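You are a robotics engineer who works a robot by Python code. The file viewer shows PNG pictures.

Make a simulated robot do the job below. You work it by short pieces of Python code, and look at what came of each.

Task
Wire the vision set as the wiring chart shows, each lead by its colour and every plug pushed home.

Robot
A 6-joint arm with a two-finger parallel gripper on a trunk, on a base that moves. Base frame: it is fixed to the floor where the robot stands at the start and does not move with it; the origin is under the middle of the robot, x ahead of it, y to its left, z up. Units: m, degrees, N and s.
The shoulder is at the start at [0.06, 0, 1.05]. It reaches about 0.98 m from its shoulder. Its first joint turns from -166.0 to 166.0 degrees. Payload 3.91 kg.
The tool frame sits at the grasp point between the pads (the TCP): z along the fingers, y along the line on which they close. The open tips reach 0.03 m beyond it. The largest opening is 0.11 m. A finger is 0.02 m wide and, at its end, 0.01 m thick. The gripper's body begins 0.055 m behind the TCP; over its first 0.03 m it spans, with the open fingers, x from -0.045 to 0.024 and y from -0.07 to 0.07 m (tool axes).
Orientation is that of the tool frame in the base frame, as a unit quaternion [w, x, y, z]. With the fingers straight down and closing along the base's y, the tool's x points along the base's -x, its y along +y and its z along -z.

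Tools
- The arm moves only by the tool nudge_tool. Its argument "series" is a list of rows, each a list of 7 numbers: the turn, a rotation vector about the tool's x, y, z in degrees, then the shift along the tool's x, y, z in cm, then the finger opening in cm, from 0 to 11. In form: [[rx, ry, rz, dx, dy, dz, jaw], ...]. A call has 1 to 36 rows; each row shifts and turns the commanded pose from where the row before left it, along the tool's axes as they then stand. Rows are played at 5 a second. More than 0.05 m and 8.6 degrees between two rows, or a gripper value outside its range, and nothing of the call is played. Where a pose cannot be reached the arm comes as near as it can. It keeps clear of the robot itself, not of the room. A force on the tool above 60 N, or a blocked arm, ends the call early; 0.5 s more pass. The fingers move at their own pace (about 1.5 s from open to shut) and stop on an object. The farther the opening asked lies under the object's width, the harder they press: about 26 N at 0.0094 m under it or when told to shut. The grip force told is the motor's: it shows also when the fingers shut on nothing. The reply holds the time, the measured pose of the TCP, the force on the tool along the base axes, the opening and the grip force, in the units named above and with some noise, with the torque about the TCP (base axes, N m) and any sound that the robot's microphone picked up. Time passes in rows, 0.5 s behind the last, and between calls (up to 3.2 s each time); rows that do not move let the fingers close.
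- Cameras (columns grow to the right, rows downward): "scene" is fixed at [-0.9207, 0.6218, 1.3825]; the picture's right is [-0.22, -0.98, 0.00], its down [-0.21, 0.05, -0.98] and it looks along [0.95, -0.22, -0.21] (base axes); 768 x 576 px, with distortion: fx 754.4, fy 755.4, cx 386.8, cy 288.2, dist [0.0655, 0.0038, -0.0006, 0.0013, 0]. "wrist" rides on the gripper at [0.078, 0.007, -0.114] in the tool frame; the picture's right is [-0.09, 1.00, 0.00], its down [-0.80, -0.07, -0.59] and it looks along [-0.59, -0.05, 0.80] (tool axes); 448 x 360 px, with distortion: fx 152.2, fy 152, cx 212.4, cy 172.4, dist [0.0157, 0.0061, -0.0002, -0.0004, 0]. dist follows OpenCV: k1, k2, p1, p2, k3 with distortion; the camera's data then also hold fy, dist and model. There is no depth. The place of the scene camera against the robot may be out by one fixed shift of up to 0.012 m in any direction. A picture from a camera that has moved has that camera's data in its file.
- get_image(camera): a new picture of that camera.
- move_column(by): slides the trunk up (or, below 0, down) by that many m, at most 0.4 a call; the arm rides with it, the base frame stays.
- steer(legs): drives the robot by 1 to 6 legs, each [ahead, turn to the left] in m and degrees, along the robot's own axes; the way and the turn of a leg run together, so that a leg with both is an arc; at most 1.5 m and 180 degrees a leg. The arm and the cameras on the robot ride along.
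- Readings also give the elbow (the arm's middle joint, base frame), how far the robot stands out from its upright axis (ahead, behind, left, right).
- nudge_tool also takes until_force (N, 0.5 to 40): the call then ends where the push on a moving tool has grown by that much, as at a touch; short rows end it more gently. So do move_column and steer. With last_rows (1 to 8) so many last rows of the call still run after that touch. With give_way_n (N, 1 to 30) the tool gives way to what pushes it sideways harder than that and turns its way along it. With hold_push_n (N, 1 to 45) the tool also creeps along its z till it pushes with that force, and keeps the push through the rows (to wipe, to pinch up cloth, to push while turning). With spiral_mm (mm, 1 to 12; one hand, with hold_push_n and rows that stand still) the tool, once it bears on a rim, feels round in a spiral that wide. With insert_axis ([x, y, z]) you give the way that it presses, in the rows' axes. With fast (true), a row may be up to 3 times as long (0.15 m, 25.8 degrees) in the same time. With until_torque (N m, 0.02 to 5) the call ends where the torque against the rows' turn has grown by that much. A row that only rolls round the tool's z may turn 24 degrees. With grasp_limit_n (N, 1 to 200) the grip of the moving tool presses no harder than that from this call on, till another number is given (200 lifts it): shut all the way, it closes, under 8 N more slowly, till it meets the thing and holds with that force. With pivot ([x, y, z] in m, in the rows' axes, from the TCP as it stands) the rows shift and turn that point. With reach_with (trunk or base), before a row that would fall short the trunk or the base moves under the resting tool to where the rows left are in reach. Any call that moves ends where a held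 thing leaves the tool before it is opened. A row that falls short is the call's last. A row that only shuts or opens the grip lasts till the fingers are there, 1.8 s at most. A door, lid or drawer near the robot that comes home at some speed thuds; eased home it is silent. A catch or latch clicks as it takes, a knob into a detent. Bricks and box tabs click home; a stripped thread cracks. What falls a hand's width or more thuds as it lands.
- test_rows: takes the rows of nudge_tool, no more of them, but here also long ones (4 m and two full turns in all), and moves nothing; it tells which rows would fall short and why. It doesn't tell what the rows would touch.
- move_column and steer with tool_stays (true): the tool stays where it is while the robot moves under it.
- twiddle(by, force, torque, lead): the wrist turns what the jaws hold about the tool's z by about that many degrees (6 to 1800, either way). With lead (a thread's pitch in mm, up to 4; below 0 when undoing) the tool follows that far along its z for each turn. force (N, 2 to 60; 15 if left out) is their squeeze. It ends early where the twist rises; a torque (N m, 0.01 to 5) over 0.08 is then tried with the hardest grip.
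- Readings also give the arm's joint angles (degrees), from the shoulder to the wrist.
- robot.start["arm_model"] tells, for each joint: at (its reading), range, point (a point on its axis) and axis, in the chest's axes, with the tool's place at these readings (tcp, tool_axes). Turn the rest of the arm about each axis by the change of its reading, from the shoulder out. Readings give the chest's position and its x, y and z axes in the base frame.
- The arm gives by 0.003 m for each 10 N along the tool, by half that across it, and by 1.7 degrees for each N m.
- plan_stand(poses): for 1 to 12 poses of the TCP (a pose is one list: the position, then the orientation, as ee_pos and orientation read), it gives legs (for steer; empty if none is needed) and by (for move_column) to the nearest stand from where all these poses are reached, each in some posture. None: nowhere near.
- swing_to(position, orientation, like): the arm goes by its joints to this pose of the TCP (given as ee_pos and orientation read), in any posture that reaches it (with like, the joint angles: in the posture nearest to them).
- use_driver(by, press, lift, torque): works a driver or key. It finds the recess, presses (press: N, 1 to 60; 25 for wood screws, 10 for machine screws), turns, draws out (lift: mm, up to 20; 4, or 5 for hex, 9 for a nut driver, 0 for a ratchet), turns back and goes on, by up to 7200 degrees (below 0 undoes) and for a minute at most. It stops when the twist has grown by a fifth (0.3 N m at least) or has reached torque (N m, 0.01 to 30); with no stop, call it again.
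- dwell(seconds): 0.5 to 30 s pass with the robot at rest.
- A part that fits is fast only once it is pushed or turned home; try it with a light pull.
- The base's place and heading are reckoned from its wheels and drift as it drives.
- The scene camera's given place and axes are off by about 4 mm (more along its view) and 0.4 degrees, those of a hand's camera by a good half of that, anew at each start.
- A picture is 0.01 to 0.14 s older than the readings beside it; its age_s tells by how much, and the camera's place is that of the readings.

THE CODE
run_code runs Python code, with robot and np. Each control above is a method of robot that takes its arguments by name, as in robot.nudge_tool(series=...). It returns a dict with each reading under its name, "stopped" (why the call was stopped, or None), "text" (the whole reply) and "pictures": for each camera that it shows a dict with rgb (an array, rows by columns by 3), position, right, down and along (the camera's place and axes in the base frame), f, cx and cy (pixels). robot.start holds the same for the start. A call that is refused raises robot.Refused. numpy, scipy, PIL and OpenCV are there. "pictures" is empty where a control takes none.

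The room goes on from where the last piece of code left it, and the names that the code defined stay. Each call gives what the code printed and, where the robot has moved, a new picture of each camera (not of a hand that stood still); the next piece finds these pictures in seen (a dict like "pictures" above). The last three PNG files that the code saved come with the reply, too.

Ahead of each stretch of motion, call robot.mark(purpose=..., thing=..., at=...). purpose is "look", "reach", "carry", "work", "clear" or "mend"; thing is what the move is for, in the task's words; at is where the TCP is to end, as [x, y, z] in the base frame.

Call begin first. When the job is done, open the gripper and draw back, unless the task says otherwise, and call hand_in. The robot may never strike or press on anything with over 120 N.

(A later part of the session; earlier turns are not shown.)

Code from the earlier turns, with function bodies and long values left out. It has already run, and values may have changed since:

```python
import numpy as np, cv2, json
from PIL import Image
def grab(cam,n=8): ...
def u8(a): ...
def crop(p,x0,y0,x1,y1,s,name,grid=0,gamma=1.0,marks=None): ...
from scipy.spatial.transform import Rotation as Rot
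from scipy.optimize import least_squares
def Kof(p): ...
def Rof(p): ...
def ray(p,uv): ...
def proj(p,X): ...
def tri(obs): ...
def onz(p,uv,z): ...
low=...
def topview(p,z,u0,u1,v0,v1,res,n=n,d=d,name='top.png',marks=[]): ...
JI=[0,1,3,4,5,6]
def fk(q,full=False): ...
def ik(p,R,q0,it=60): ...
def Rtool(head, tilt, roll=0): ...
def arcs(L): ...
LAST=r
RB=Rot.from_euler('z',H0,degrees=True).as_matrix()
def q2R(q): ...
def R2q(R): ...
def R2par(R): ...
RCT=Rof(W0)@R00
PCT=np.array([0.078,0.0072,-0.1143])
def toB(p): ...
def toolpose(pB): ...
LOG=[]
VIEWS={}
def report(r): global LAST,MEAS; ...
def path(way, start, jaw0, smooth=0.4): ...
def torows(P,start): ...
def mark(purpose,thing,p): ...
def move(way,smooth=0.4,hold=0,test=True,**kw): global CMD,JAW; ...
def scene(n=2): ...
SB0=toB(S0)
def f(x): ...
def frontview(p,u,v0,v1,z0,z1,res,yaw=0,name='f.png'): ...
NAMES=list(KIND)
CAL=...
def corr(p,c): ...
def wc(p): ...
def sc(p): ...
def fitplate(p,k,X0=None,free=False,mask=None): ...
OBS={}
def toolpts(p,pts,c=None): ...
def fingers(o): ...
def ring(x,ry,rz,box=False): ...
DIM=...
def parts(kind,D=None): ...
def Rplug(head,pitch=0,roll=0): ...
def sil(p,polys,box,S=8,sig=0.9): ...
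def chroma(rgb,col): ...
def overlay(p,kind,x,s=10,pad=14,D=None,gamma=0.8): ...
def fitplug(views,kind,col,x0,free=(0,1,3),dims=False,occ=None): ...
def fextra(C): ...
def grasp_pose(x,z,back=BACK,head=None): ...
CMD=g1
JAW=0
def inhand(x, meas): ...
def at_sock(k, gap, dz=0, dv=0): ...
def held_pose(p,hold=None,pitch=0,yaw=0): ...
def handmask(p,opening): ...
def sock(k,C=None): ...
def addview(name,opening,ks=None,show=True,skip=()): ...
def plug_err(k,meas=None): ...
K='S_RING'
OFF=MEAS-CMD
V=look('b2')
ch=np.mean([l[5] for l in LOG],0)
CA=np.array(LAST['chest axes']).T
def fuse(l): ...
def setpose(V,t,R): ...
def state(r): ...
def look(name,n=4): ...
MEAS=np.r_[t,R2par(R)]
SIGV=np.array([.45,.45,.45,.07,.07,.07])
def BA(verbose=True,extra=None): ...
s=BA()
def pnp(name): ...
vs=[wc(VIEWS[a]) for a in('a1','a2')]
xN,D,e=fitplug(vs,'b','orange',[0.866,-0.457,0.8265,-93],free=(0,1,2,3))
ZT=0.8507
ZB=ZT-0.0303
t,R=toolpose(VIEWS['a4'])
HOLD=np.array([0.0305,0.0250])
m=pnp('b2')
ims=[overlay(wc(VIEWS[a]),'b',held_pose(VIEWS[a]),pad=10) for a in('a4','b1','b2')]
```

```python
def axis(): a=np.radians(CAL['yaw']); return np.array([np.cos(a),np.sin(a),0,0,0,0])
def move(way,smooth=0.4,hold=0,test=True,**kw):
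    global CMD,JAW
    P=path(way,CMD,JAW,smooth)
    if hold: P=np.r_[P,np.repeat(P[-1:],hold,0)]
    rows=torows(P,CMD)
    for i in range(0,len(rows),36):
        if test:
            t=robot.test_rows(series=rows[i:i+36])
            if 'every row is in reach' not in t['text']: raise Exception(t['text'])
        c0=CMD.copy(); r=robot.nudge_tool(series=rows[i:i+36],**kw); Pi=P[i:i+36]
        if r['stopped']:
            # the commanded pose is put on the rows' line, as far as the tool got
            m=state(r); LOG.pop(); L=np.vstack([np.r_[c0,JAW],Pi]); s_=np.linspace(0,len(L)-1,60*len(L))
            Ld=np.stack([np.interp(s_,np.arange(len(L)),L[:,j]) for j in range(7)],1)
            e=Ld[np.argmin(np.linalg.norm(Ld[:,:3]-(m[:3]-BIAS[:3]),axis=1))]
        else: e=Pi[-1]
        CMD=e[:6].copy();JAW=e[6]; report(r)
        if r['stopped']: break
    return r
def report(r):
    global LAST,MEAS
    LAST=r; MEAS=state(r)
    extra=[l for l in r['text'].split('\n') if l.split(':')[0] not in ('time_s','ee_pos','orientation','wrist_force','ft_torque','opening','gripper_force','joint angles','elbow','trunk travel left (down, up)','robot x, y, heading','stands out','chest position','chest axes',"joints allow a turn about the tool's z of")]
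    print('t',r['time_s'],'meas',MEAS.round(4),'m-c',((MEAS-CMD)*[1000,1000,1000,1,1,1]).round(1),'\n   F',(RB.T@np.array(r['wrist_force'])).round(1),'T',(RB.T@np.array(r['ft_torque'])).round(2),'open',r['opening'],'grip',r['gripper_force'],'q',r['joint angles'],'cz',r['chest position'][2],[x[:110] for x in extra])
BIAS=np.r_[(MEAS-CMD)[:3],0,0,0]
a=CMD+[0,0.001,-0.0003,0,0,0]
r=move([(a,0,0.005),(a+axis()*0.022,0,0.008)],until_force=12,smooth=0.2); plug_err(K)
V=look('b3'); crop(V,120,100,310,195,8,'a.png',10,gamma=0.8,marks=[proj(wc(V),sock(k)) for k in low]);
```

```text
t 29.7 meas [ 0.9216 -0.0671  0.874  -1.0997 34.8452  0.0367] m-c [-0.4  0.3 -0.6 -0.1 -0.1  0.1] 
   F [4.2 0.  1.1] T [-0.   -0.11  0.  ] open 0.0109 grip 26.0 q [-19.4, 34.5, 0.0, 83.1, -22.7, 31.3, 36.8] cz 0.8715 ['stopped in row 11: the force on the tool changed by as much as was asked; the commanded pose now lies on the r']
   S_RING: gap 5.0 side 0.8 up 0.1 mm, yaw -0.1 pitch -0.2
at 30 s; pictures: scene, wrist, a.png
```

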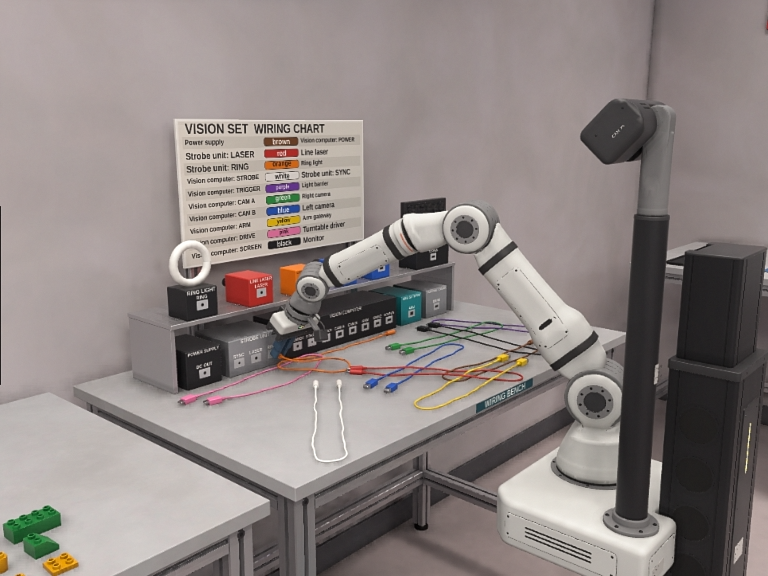

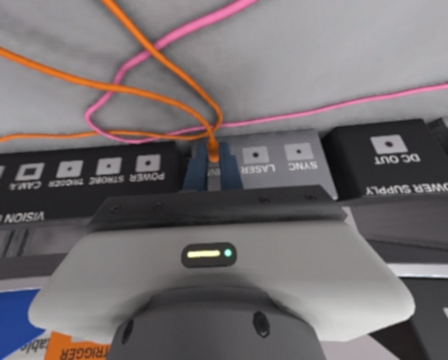

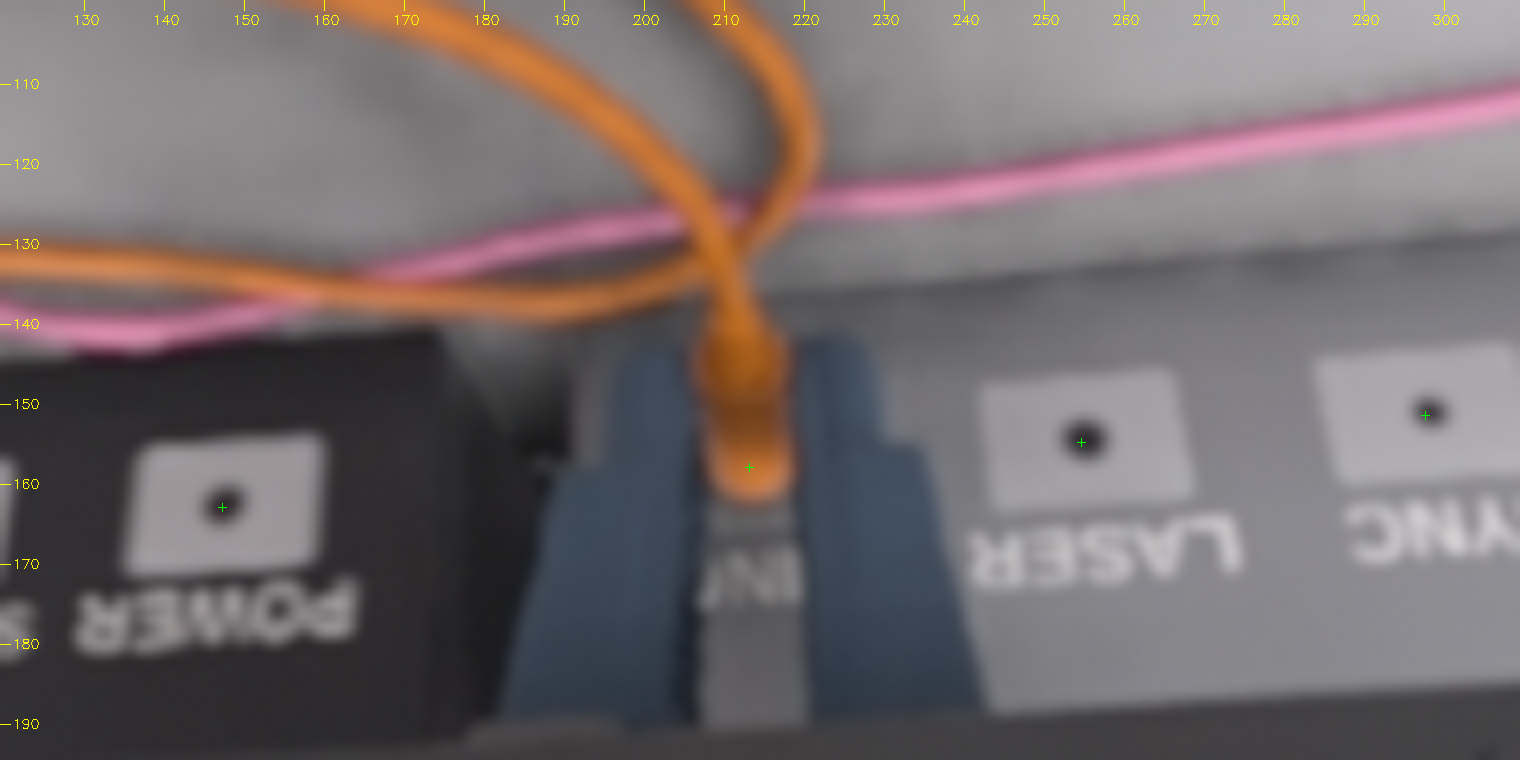

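```python
r=move([(CMD+axis()*0.006+[0,0,-0.0008,0,0,0],0,0.008)],smooth=0.2,hold=3); plug_err(K); print(r['text'])
V=look('b4'); addview('b4',0.011); plug_err(K,pnp('b4'))
crop(V,160,110,270,195,10,'a.png',10,gamma=0.8,marks=[proj(wc(V),sock(k)) for k in low]);
```

```text
t 31.3 meas [ 0.9225 -0.0675  0.8739 -1.2961 34.3182 -0.1474] m-c [-5.6  0.   0.1 -0.3 -0.6 -0.1] 
   F [-10.   -1.3   2.8] T [-0.05  0.11 -0.05] open 0.0109 grip 25.7 q [-19.3, 34.9, 0.0, 82.3, -22.1, 32.3, 36.2] cz 0.8715 ['mean force: [-6.51, -6.51, 2.67]']
   S_RING: gap 4.4 side 0.2 up -0.4 mm, yaw -0.3 pitch -0.7
time_s: 31.3
ee_pos: [0.7878, 0.4841, 0.8747]
orientation: [0.283, -0.283, 0.913, 0.086]
wrist_force: [-7.3, -6.9, 2.8]
mean force: [-6.51, -6.51, 2.67]
ft_torque: [-0.11, 0.06, -0.05]
opening: 0.0109
gripper_force: 25.7
joint angles: [-19.3, 34.9, 0.0, 82.3, -22.1, 32.3, 36.2]
elbow: [0.4964, 0.1371, 1.1773]
joints allow a turn about the tool's z of: [130.0, -210.0]
trunk travel left (down, up): [-0.297, 0.313]
robot x, y, heading: [0.2967, -0.1139, 35.6]
stands out: [0.772, 0.26, 0.263, 0.263]
chest position: [0.2974, -0.1137, 0.8715]
chest axes: [[0.8105, 0.5858, 0.0008], [-0.5858, 0.8105, 0.0001], [-0.0006, -0.0006, 1.0]]
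DC(-0.5,-0.8|5) SYNC(-0.3,-0.7|4) POWER(0.0,-0.5|3) STROBE(0.1,-0.4|3) TRIGGER(0.2,-0.3|3) CAMA(0.3,-0.4|5)
   pnp 6 [-0.28  0.12  0.67  0.05 -0.01 -0.  ]
   S_RING: gap 4.6 side 0.4 up 0.3 mm, yaw -0.3 pitch -0.7
at 31 s; pictures: scene, wrist, a.png
```

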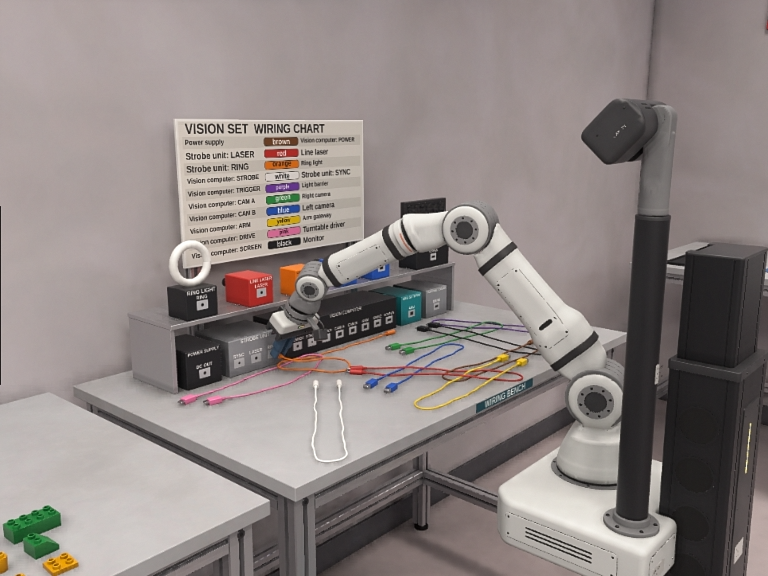

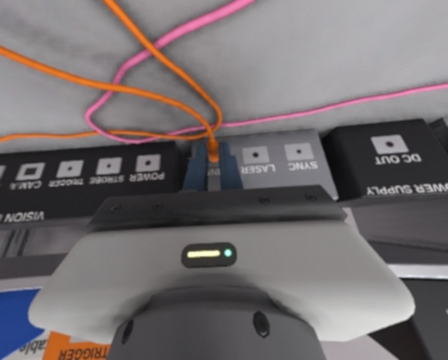

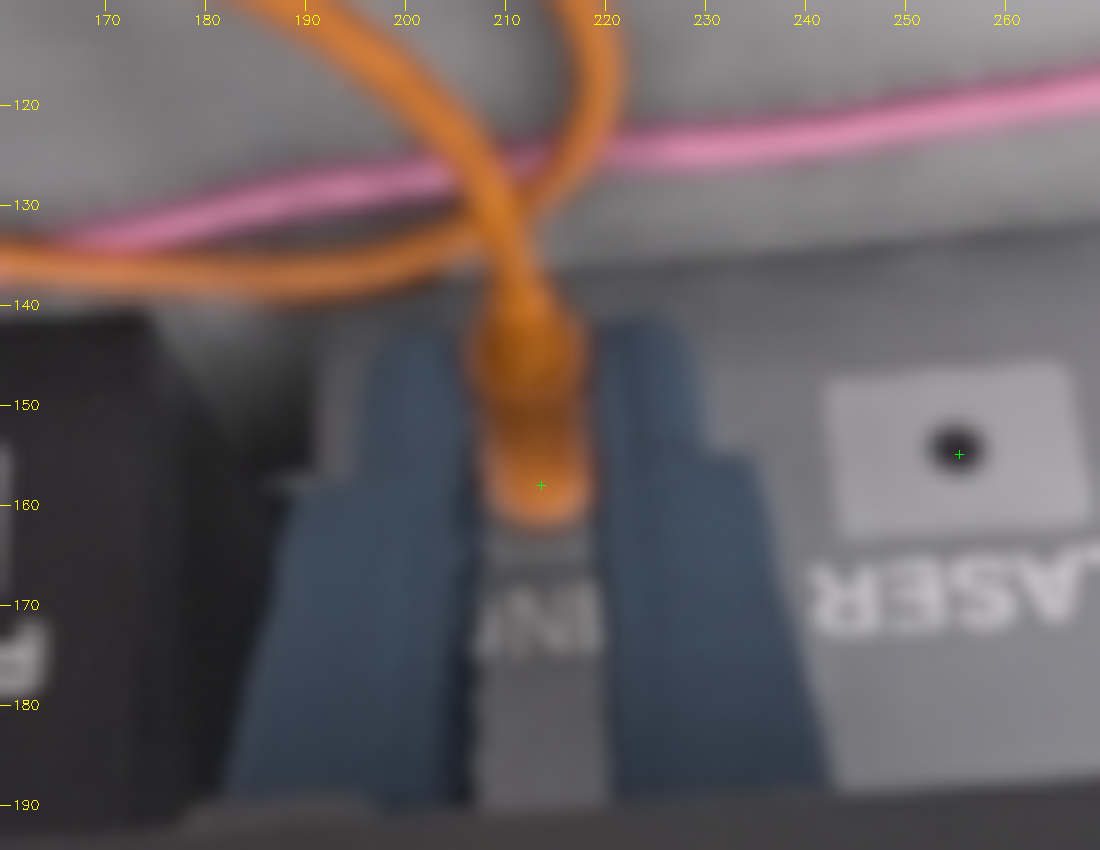

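```python
r=move([(CMD+axis()*0.006+[0,0,0,0,0.6,0],0,0.008)],smooth=0.2,hold=3); plug_err(K)
V=look('b5'); addview('b5',0.011); plug_err(K,pnp('b5'))
for a in('b4','b5'):
    for k in NAMES: OBS.pop((a,k),None)
a=crop(V,160,110,270,195,8,None,10,gamma=0.8,marks=[proj(wc(V),sock(k)) for k in low]); Sn=scene(); b=crop(Sn,250,320,305,362,16,None,10)
Image.fromarray(np.hstack([a[:672],b[:672]])).save('a.png')
```

```text
t 33.0 meas [ 0.9248 -0.0667  0.8732 -1.1285 34.3083 -0.2553] m-c [-9.2  1.  -0.6 -0.2 -1.2 -0.2] 
   F [-22.1  -4.3   1.9] T [-0.08  0.51 -0.08] open 0.0109 grip 25.6 q [-19.3, 35.3, 0.0, 81.7, -21.9, 32.5, 35.8] cz 0.8714 ['mean force: [-15.61, -15.12, 2.14]', 'heard: snap']
   S_RING: gap 2.0 side 1.2 up -1.1 mm, yaw -0.1 pitch -0.7
DC(-0.3,-0.9|5) SYNC(0.3,-0.9|4) POWER(1.4,-1.0|3) STROBE(1.7,-0.8|4) TRIGGER(2.1,-1.0|4) CAMA(2.4,-1.0|4)
   pnp 6 [-1.05 -0.76  1.41 -0.02 -0.   -0.02]
   S_RING: gap 3.1 side 0.4 up 0.3 mm, yaw -0.1 pitch -0.7
at 33 s; pictures: scene, wrist, a.png
```

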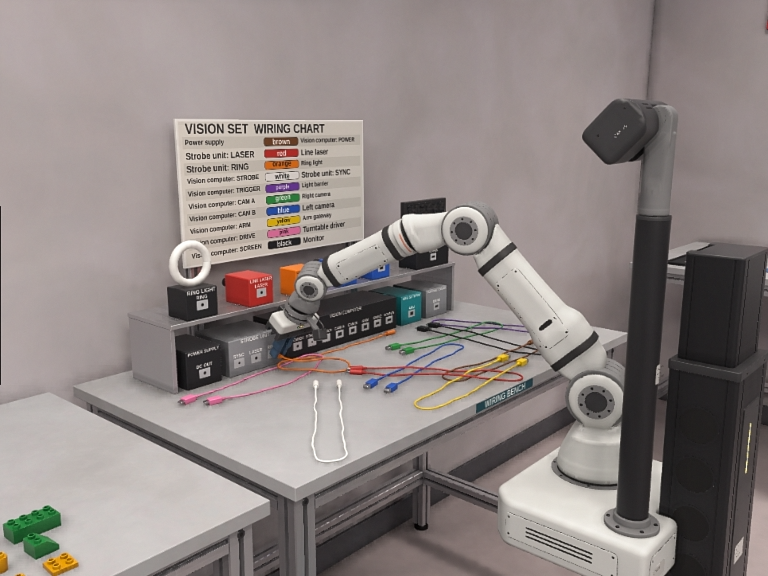

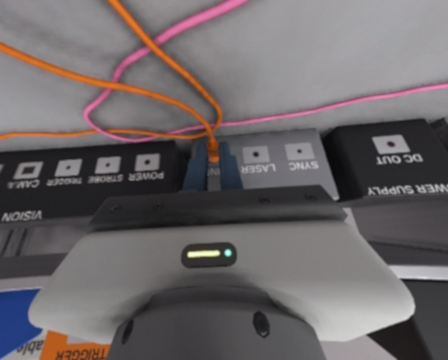

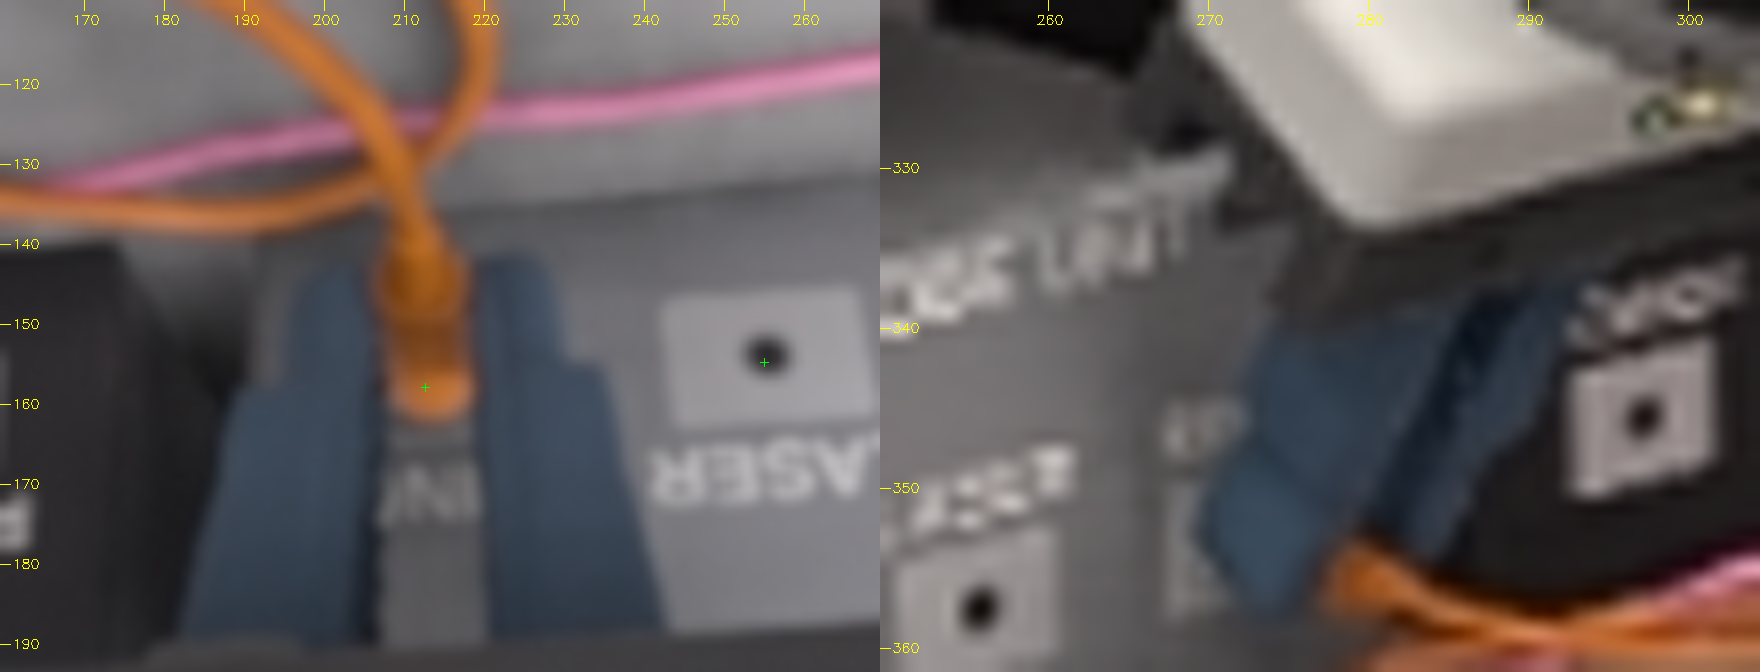

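```python
tgt=CMD.copy(); tgt[:3]=MEAS[:3]+[-0.001,-0.0007,0.0012]-BIAS[:3]; tgt[3:]=[-1.0,35,0]
r=move([(tgt-axis()*0.0018,0,0.02)],smooth=0.2,hold=2); plug_err(K)
```

```text
t 34.3 meas [ 0.9232 -0.0671  0.8738 -1.1567 35.5222  0.1507] m-c [ 0.7  0.  -1.4 -0.2  0.5  0.2] 
   F [ 7.7 -1.8  0. ] T [-0.06 -0.2  -0.05] open 0.0109 grip 26.0 q [-19.4, 34.4, 0.0, 83.4, -23.6, 30.5, 37.7] cz 0.871 ['mean force: [8.1, 2.86, -0.01]']
   S_RING: gap 3.2 side 0.8 up 0.2 mm, yaw -0.1 pitch 0.5
at 34 s; pictures: scene, wrist
```

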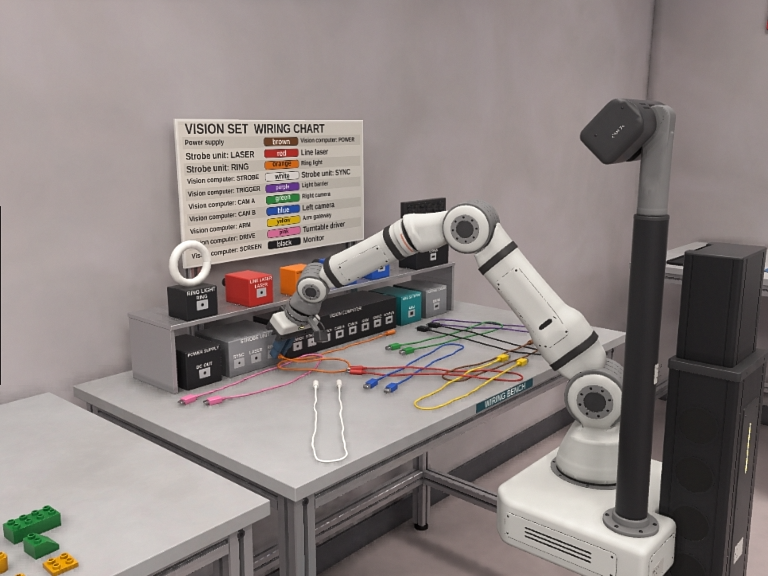

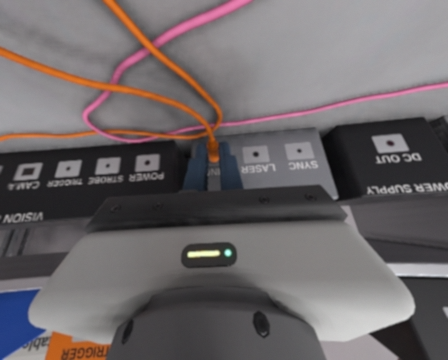

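```python
Sn=scene(4); Sc=sc(Sn)
E1,E2=np.array([1,0]),np.array([0,1])
ims=[]
for uv in [(210,401),(184,400.5)]:
    X=onz(Sc,uv,ZB+0.005)
    best=min([fitplug([Sc],'u','pink',[X[0],X[1],ZB+0.005,h]) for h in(75,95)],key=lambda t:t[2]); print(X,best[0],best[2]); ims.append(overlay(Sc,'u',best[0],pad=6))
Image.fromarray(np.hstack(ims)).save('a.png')
topview(Sc,ZB+0.004,0.42,1.0,-0.88,0.33,0.0007,n=E1,d=E2,name='b.png');
```

```text
[0.8601 0.1806 0.8254] [ 0.8637  0.1827  0.8254 70.967   0.      0.    ] 0.07176717390363177
[0.9032 0.2125 0.8254] [ 0.9054  0.2126  0.8254 91.7648  0.      0.    ] 0.06390523836446578
at 34 s; pictures: a.png, b.png
```

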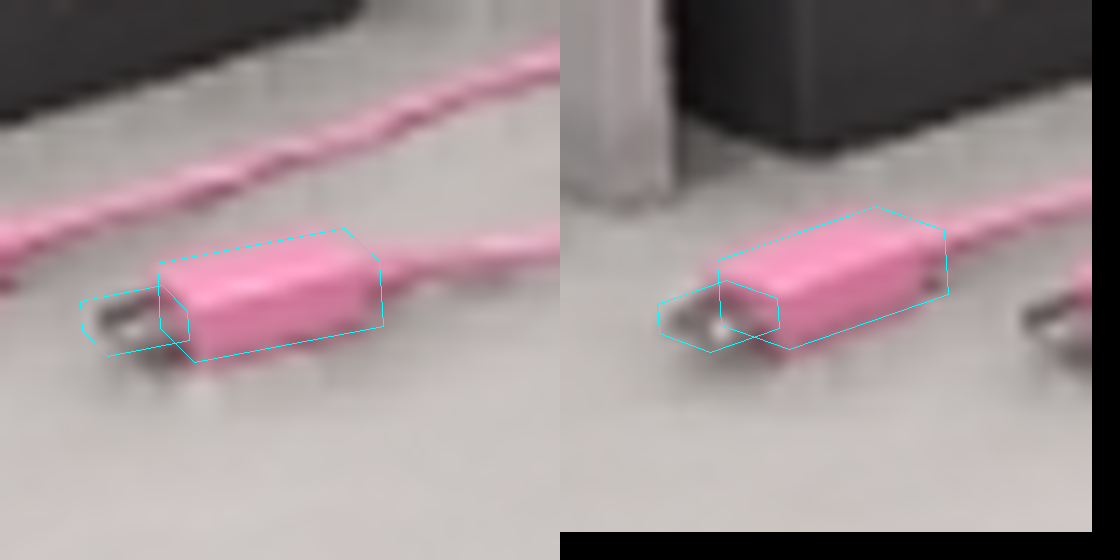

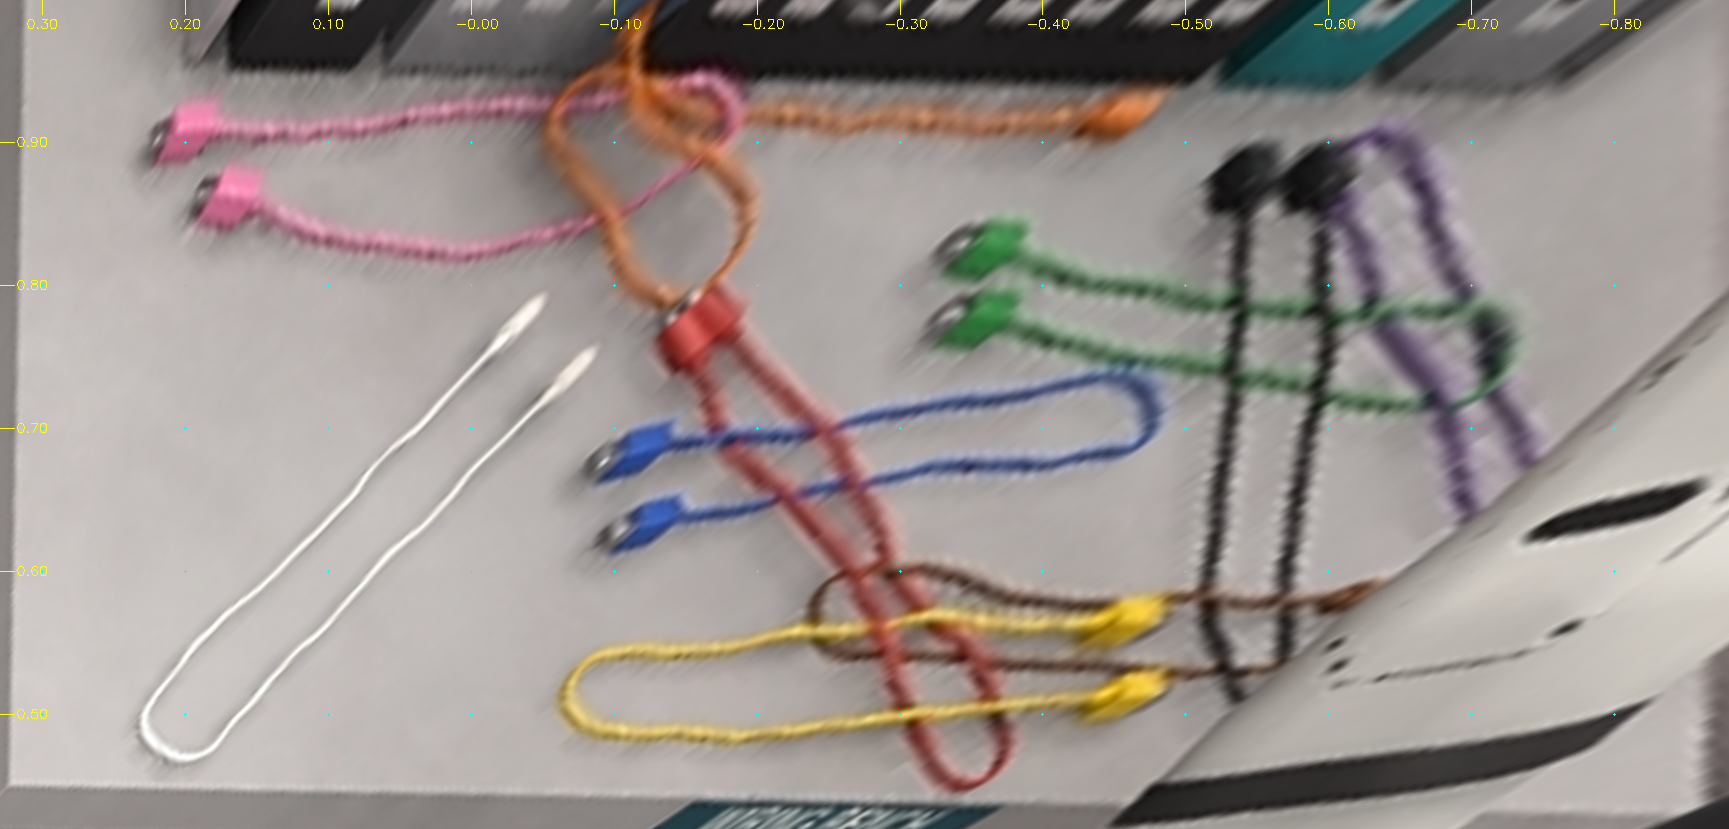

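```python
def release(thing,jaw=2.6,fwd=0.0015):
    global CMD,JAW
    c=CMD+axis()*fwd; mark('clear',thing,c)
    r=robot.nudge_tool(series=torows([np.r_[c,JAW],np.r_[c,jaw]],CMD)); CMD=c;JAW=jaw; report(r)
def leave(): return (CMD+[-0.03,0,0.045,0,0,0],None,0.1)
ZG=ZT+0.0007
def hover(x,head=None,dz=0.05):
    g=grasp_pose(x,ZG+dz,head=head); return g
release('orange plug')
h=hover([0.8637,0.1827,0,71]); print(h)
mark('reach','pink plug',h)
r=move([leave(),([0.85,0.03,0.945,25,35,0],3.6,0.2),(h,3.6,0.15)])
V=look('c1'); addview('c1',0.036)
Sn=scene(); Sc=sc(Sn)
x,D,e=fitplug([wc(V),Sc],'u','pink',[0.8637,0.1827,ZB+0.005,71],free=(0,1,3),dims=True); print(x,D,e)
Image.fromarray(np.hstack([overlay(wc(V),'u',x,D=D),overlay(Sc,'u',x,D=D),crop(Sn,255,335,311,391,10,None)])).save('a.png')
crop(V,100,0,400,220,5,'c.png',20);
```

```text
t 35.2 meas [ 0.9227 -0.0659  0.8744 -1.1021 34.8007  0.1326] m-c [-1.3  1.3 -0.8 -0.1 -0.2  0.1] 
   F [-1.  -0.3 -0.5] T [-0.02 -0.01 -0.01] open 0.0259 grip 0.0 q [-19.4, 34.6, 0.0, 82.8, -22.4, 31.5, 36.6] cz 0.871 []
[ 0.8539  0.1543  0.9014 71.     35.      0.    ]
t 38.8 meas [ 0.8512  0.156   0.901  70.9941 34.9625 -0.0758] m-c [-2.7  1.6 -0.4 -0.  -0.  -0.1] 
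   F [-0.  -0.2  0. ] T [ 0.   -0.01  0.02] open 0.0357 grip 0.1 q [-28.2, 41.1, 0.0, 66.9, 30.9, 49.1, -58.5] cz 0.871 []
DC(1.3,-0.7|5)
[ 0.863   0.1828  0.8254 75.8306  0.      0.    ] {'L': np.float64(0.02680797739751021), 'w': np.float64(0.015541062247653009), 'h': np.float64(0.011252889539972171), 'tip': 0.012, 'tw': 0.012, 'th': 0.0045} 0.06137417344056081
at 39 s; pictures: scene, wrist, a.png, c.png
```

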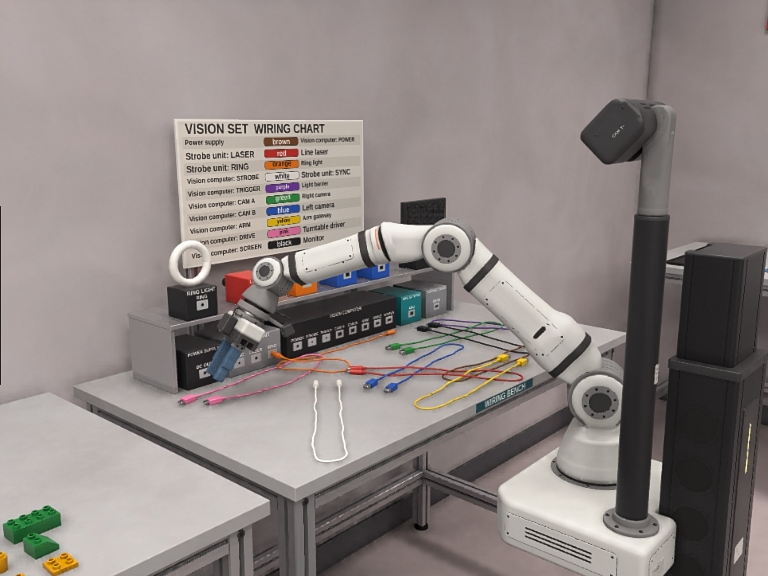

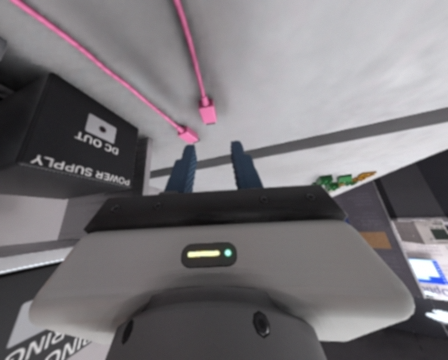

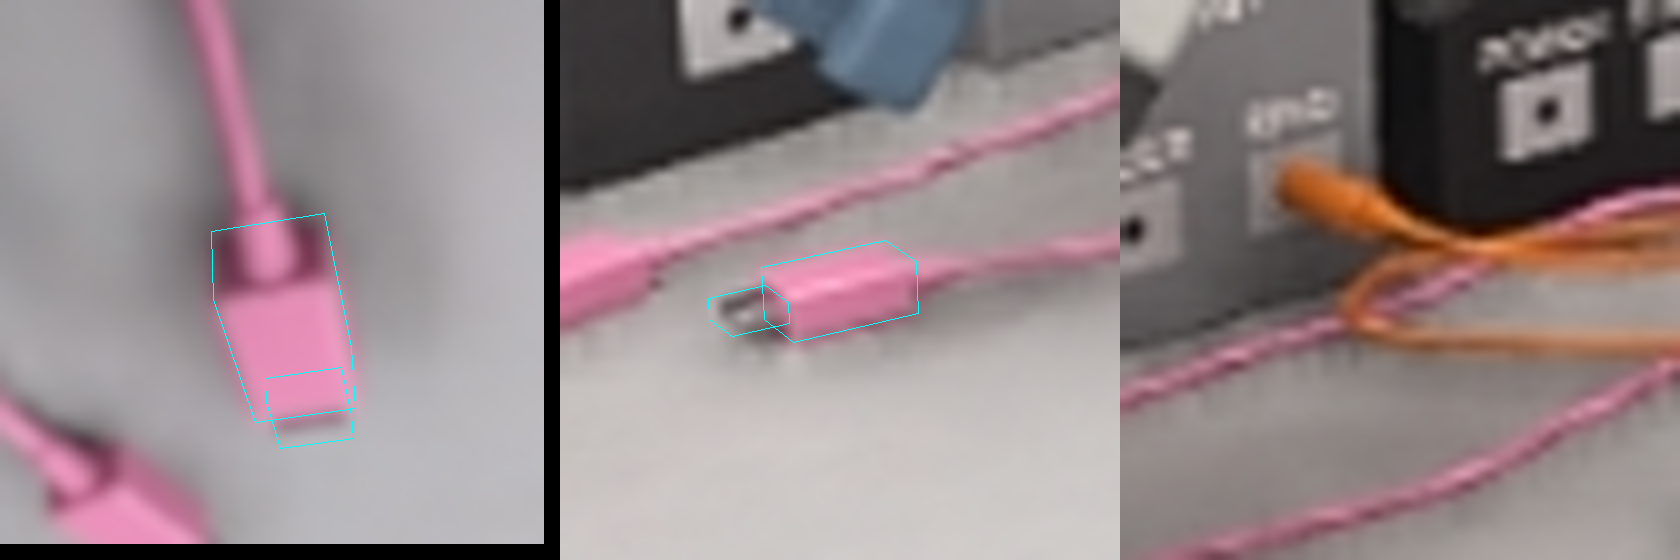

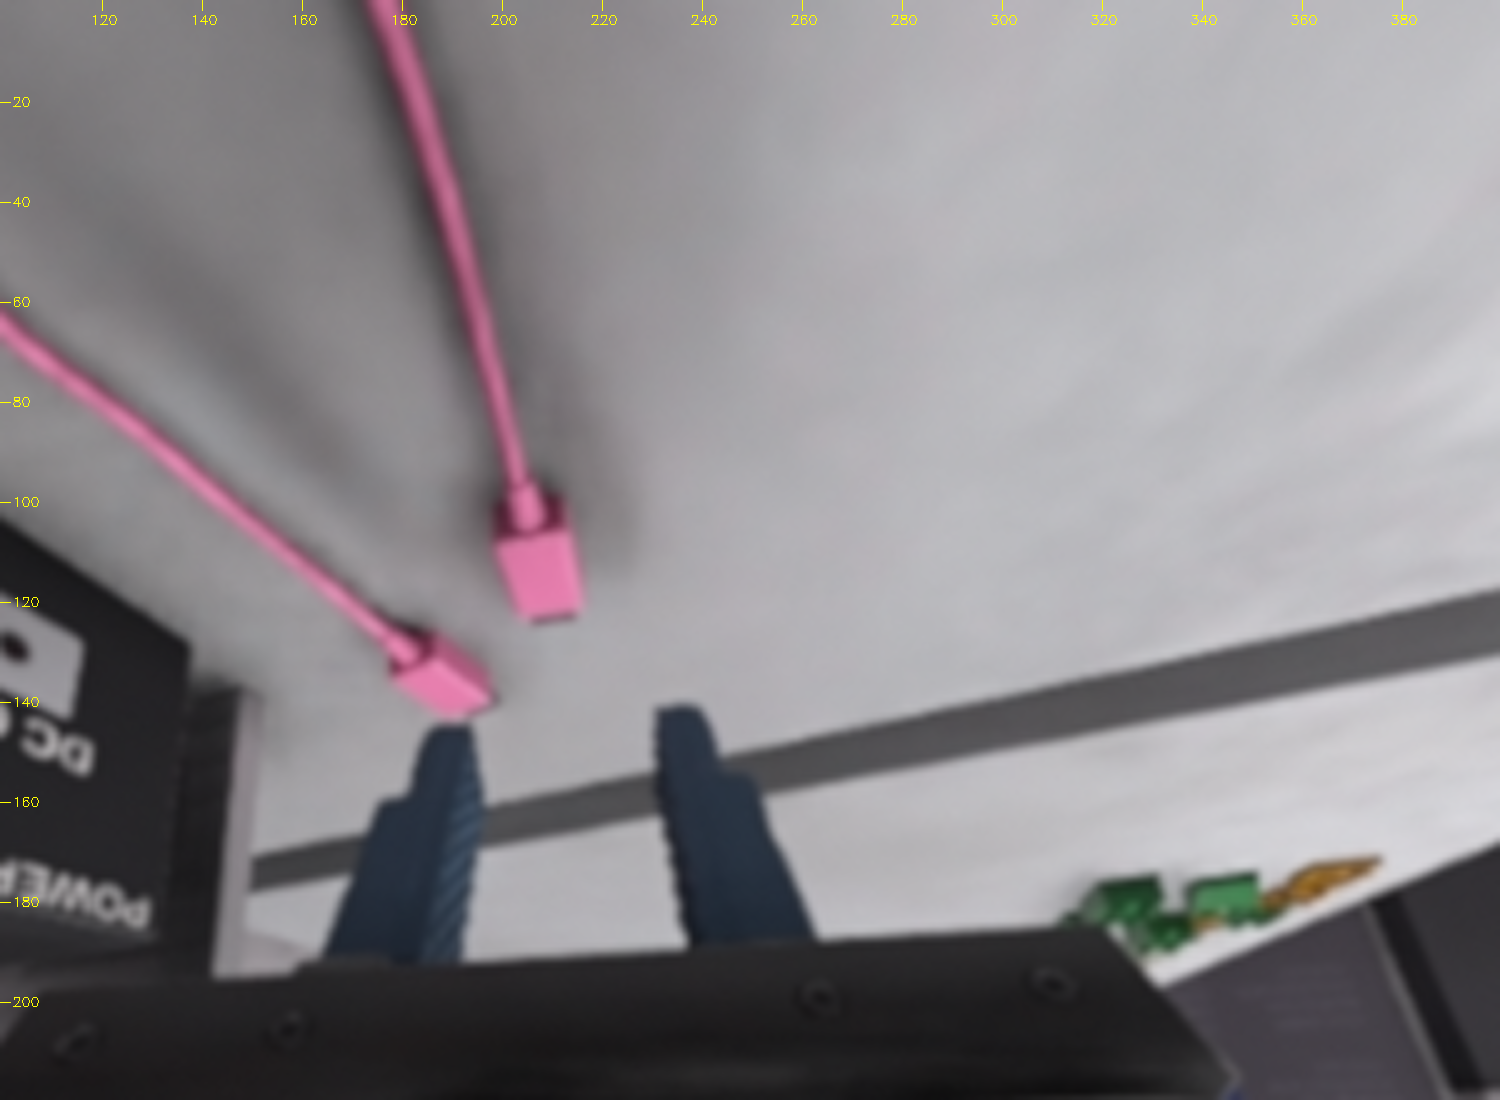

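```python
DIM['u'].update(L=.026,w=.0155,h=.011,tip=.008,tw=.011,th=.0045)
BIAS=np.zeros(6)
def resync(g=0.7):
    global CMD
    CMD=CMD+(MEAS-CMD)*np.array([g,g,g,g*.6,g*.6,g*.6])
def close(lift=0.0):
    global CMD,JAW
    g1=CMD.copy(); g1[2]+=lift
    r=robot.nudge_tool(series=torows(([np.r_[g1,JAW]] if lift else [])+[np.r_[g1,0]],CMD)); CMD=g1;JAW=0; report(r)
xp,D,e=fitplug([wc(V)],'u','pink',[0.863,0.1828,ZB+0.0055,75],free=(0,1,3)); print(xp)
resync(0.85)
g=grasp_pose(xp,ZT+0.006,back=0.029); g2=g.copy(); g2[2]=ZT-0.004
mark('reach','pink plug',np.r_[g[:2],ZT])
r=move([(g,3.2,0.025),(g2,3.2,0.007)],until_force=2.5); ztouch=MEAS[2]
close(0.0008)
V=look('c2'); HOLD=inhand(xp,MEAS); print(HOLD)
x,D,e=fitplug([wc(V)],'u','pink',held_pose(V),free=(0,1,2,3)); print(x,held_pose(V))
Image.fromarray(np.hstack([overlay(wc(V),'u',held_pose(V)),overlay(wc(V),'u',x)])).save('a.png')
```

```text
[ 0.8628  0.1821  0.8259 75.8836  0.      0.    ]
t 42.8 meas [ 0.8571  0.1536  0.8506 75.7673 34.9482  0.0355] m-c [ 1.4 -0.4 -0.  -0.1 -0.1  0. ] 
   F [-0.7  0.2  0.9] T [-0.02  0.01  0.03] open 0.0318 grip 0.1 q [-27.2, 45.2, 0.0, 67.5, 35.1, 48.2, -67.9] cz 0.871 ['stopped in row 18: the force on the tool changed by as much as was asked; the commanded pose now lies on the r']
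t 43.7 meas [ 0.8571  0.1537  0.8512 75.7534 34.934   0.031 ] m-c [ 1.4 -0.3 -0.3 -0.1 -0.1  0. ] 
   F [0.2 0.4 0.7] T [0.02 0.01 0.  ] open 0.016 grip 26.2 q [-27.2, 45.2, 0.0, 67.4, 35.0, 48.3, -67.7] cz 0.871 []
[0.029  0.0253]
[ 0.8598  0.1682  0.8328 75.3843 -0.066   0.031 ] [ 0.8642  0.1817  0.8259 75.7534 -0.066   0.031 ]
at 44 s; pictures: scene, wrist, a.png
```

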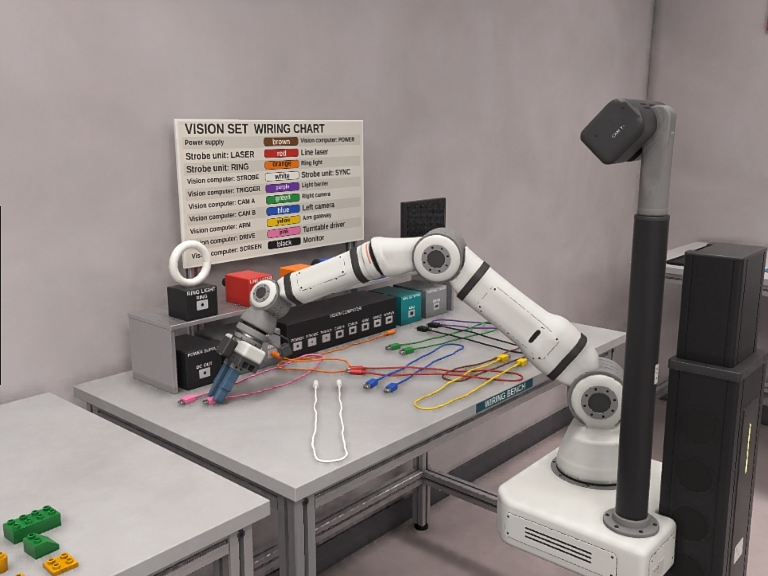

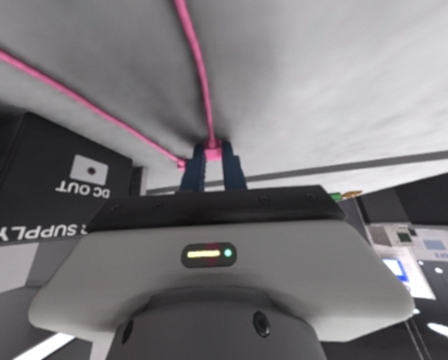

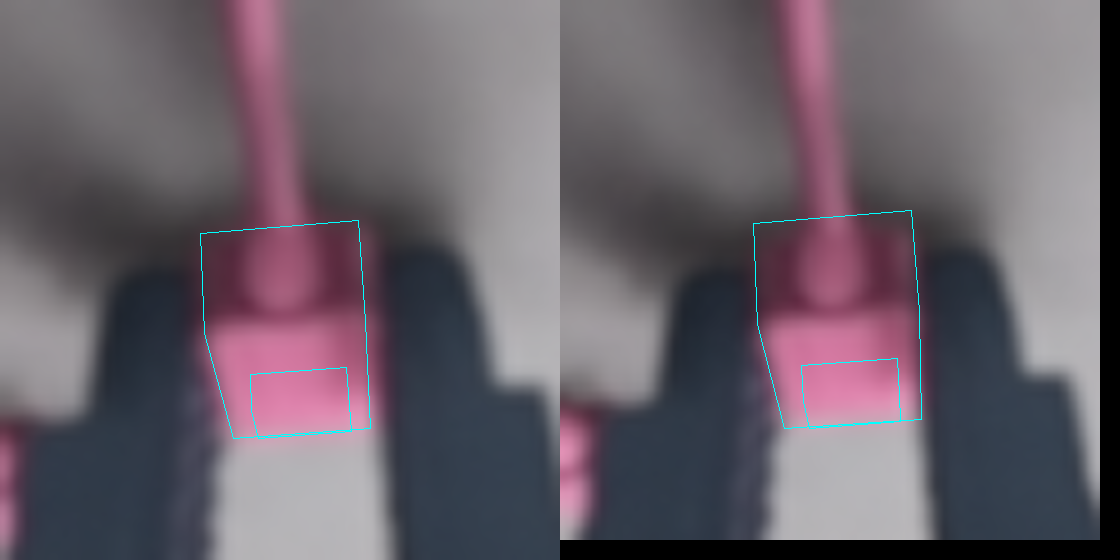

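```python
HOLD=np.array([0.029,0.0256]); K='DRIVE'
pre=at_sock(K,0.04,0.04)
mark('carry','pink plug to vision computer DRIVE',pre)
r=move([(CMD+[0,0,0.04,0,0,0],0,0.1),([0.82,0.06,0.99,55,35,0],0,0.15),([0.82,-0.15,1.02,20,35,0],0,0.15),([0.85,-0.38,0.97,0,35,0],0,0.13),(pre,0,0.1)])
V=look('c3'); crop(V,40,0,448,200,4,'a.png',20,marks=[proj(wc(V),sock(k)) for k in low]);
Sn=scene(); crop(Sn,160,250,480,430,5,'b.png',20);
```

```text
t 50.2 meas [ 0.8823 -0.4352  0.9149 -1.0948 34.8853 -0.1405] m-c [ 0.8 -0.6  0.4 -0.1 -0.1 -0.1] 
   F [-0.1 -0.1 -0.9] T [-0.01 -0.    0.01] open 0.016 grip 26.1 q [17.6, 25.7, 0.0, 91.0, 18.2, 30.8, -29.4] cz 0.871 []
at 50 s; pictures: scene, wrist, a.png, b.png
```

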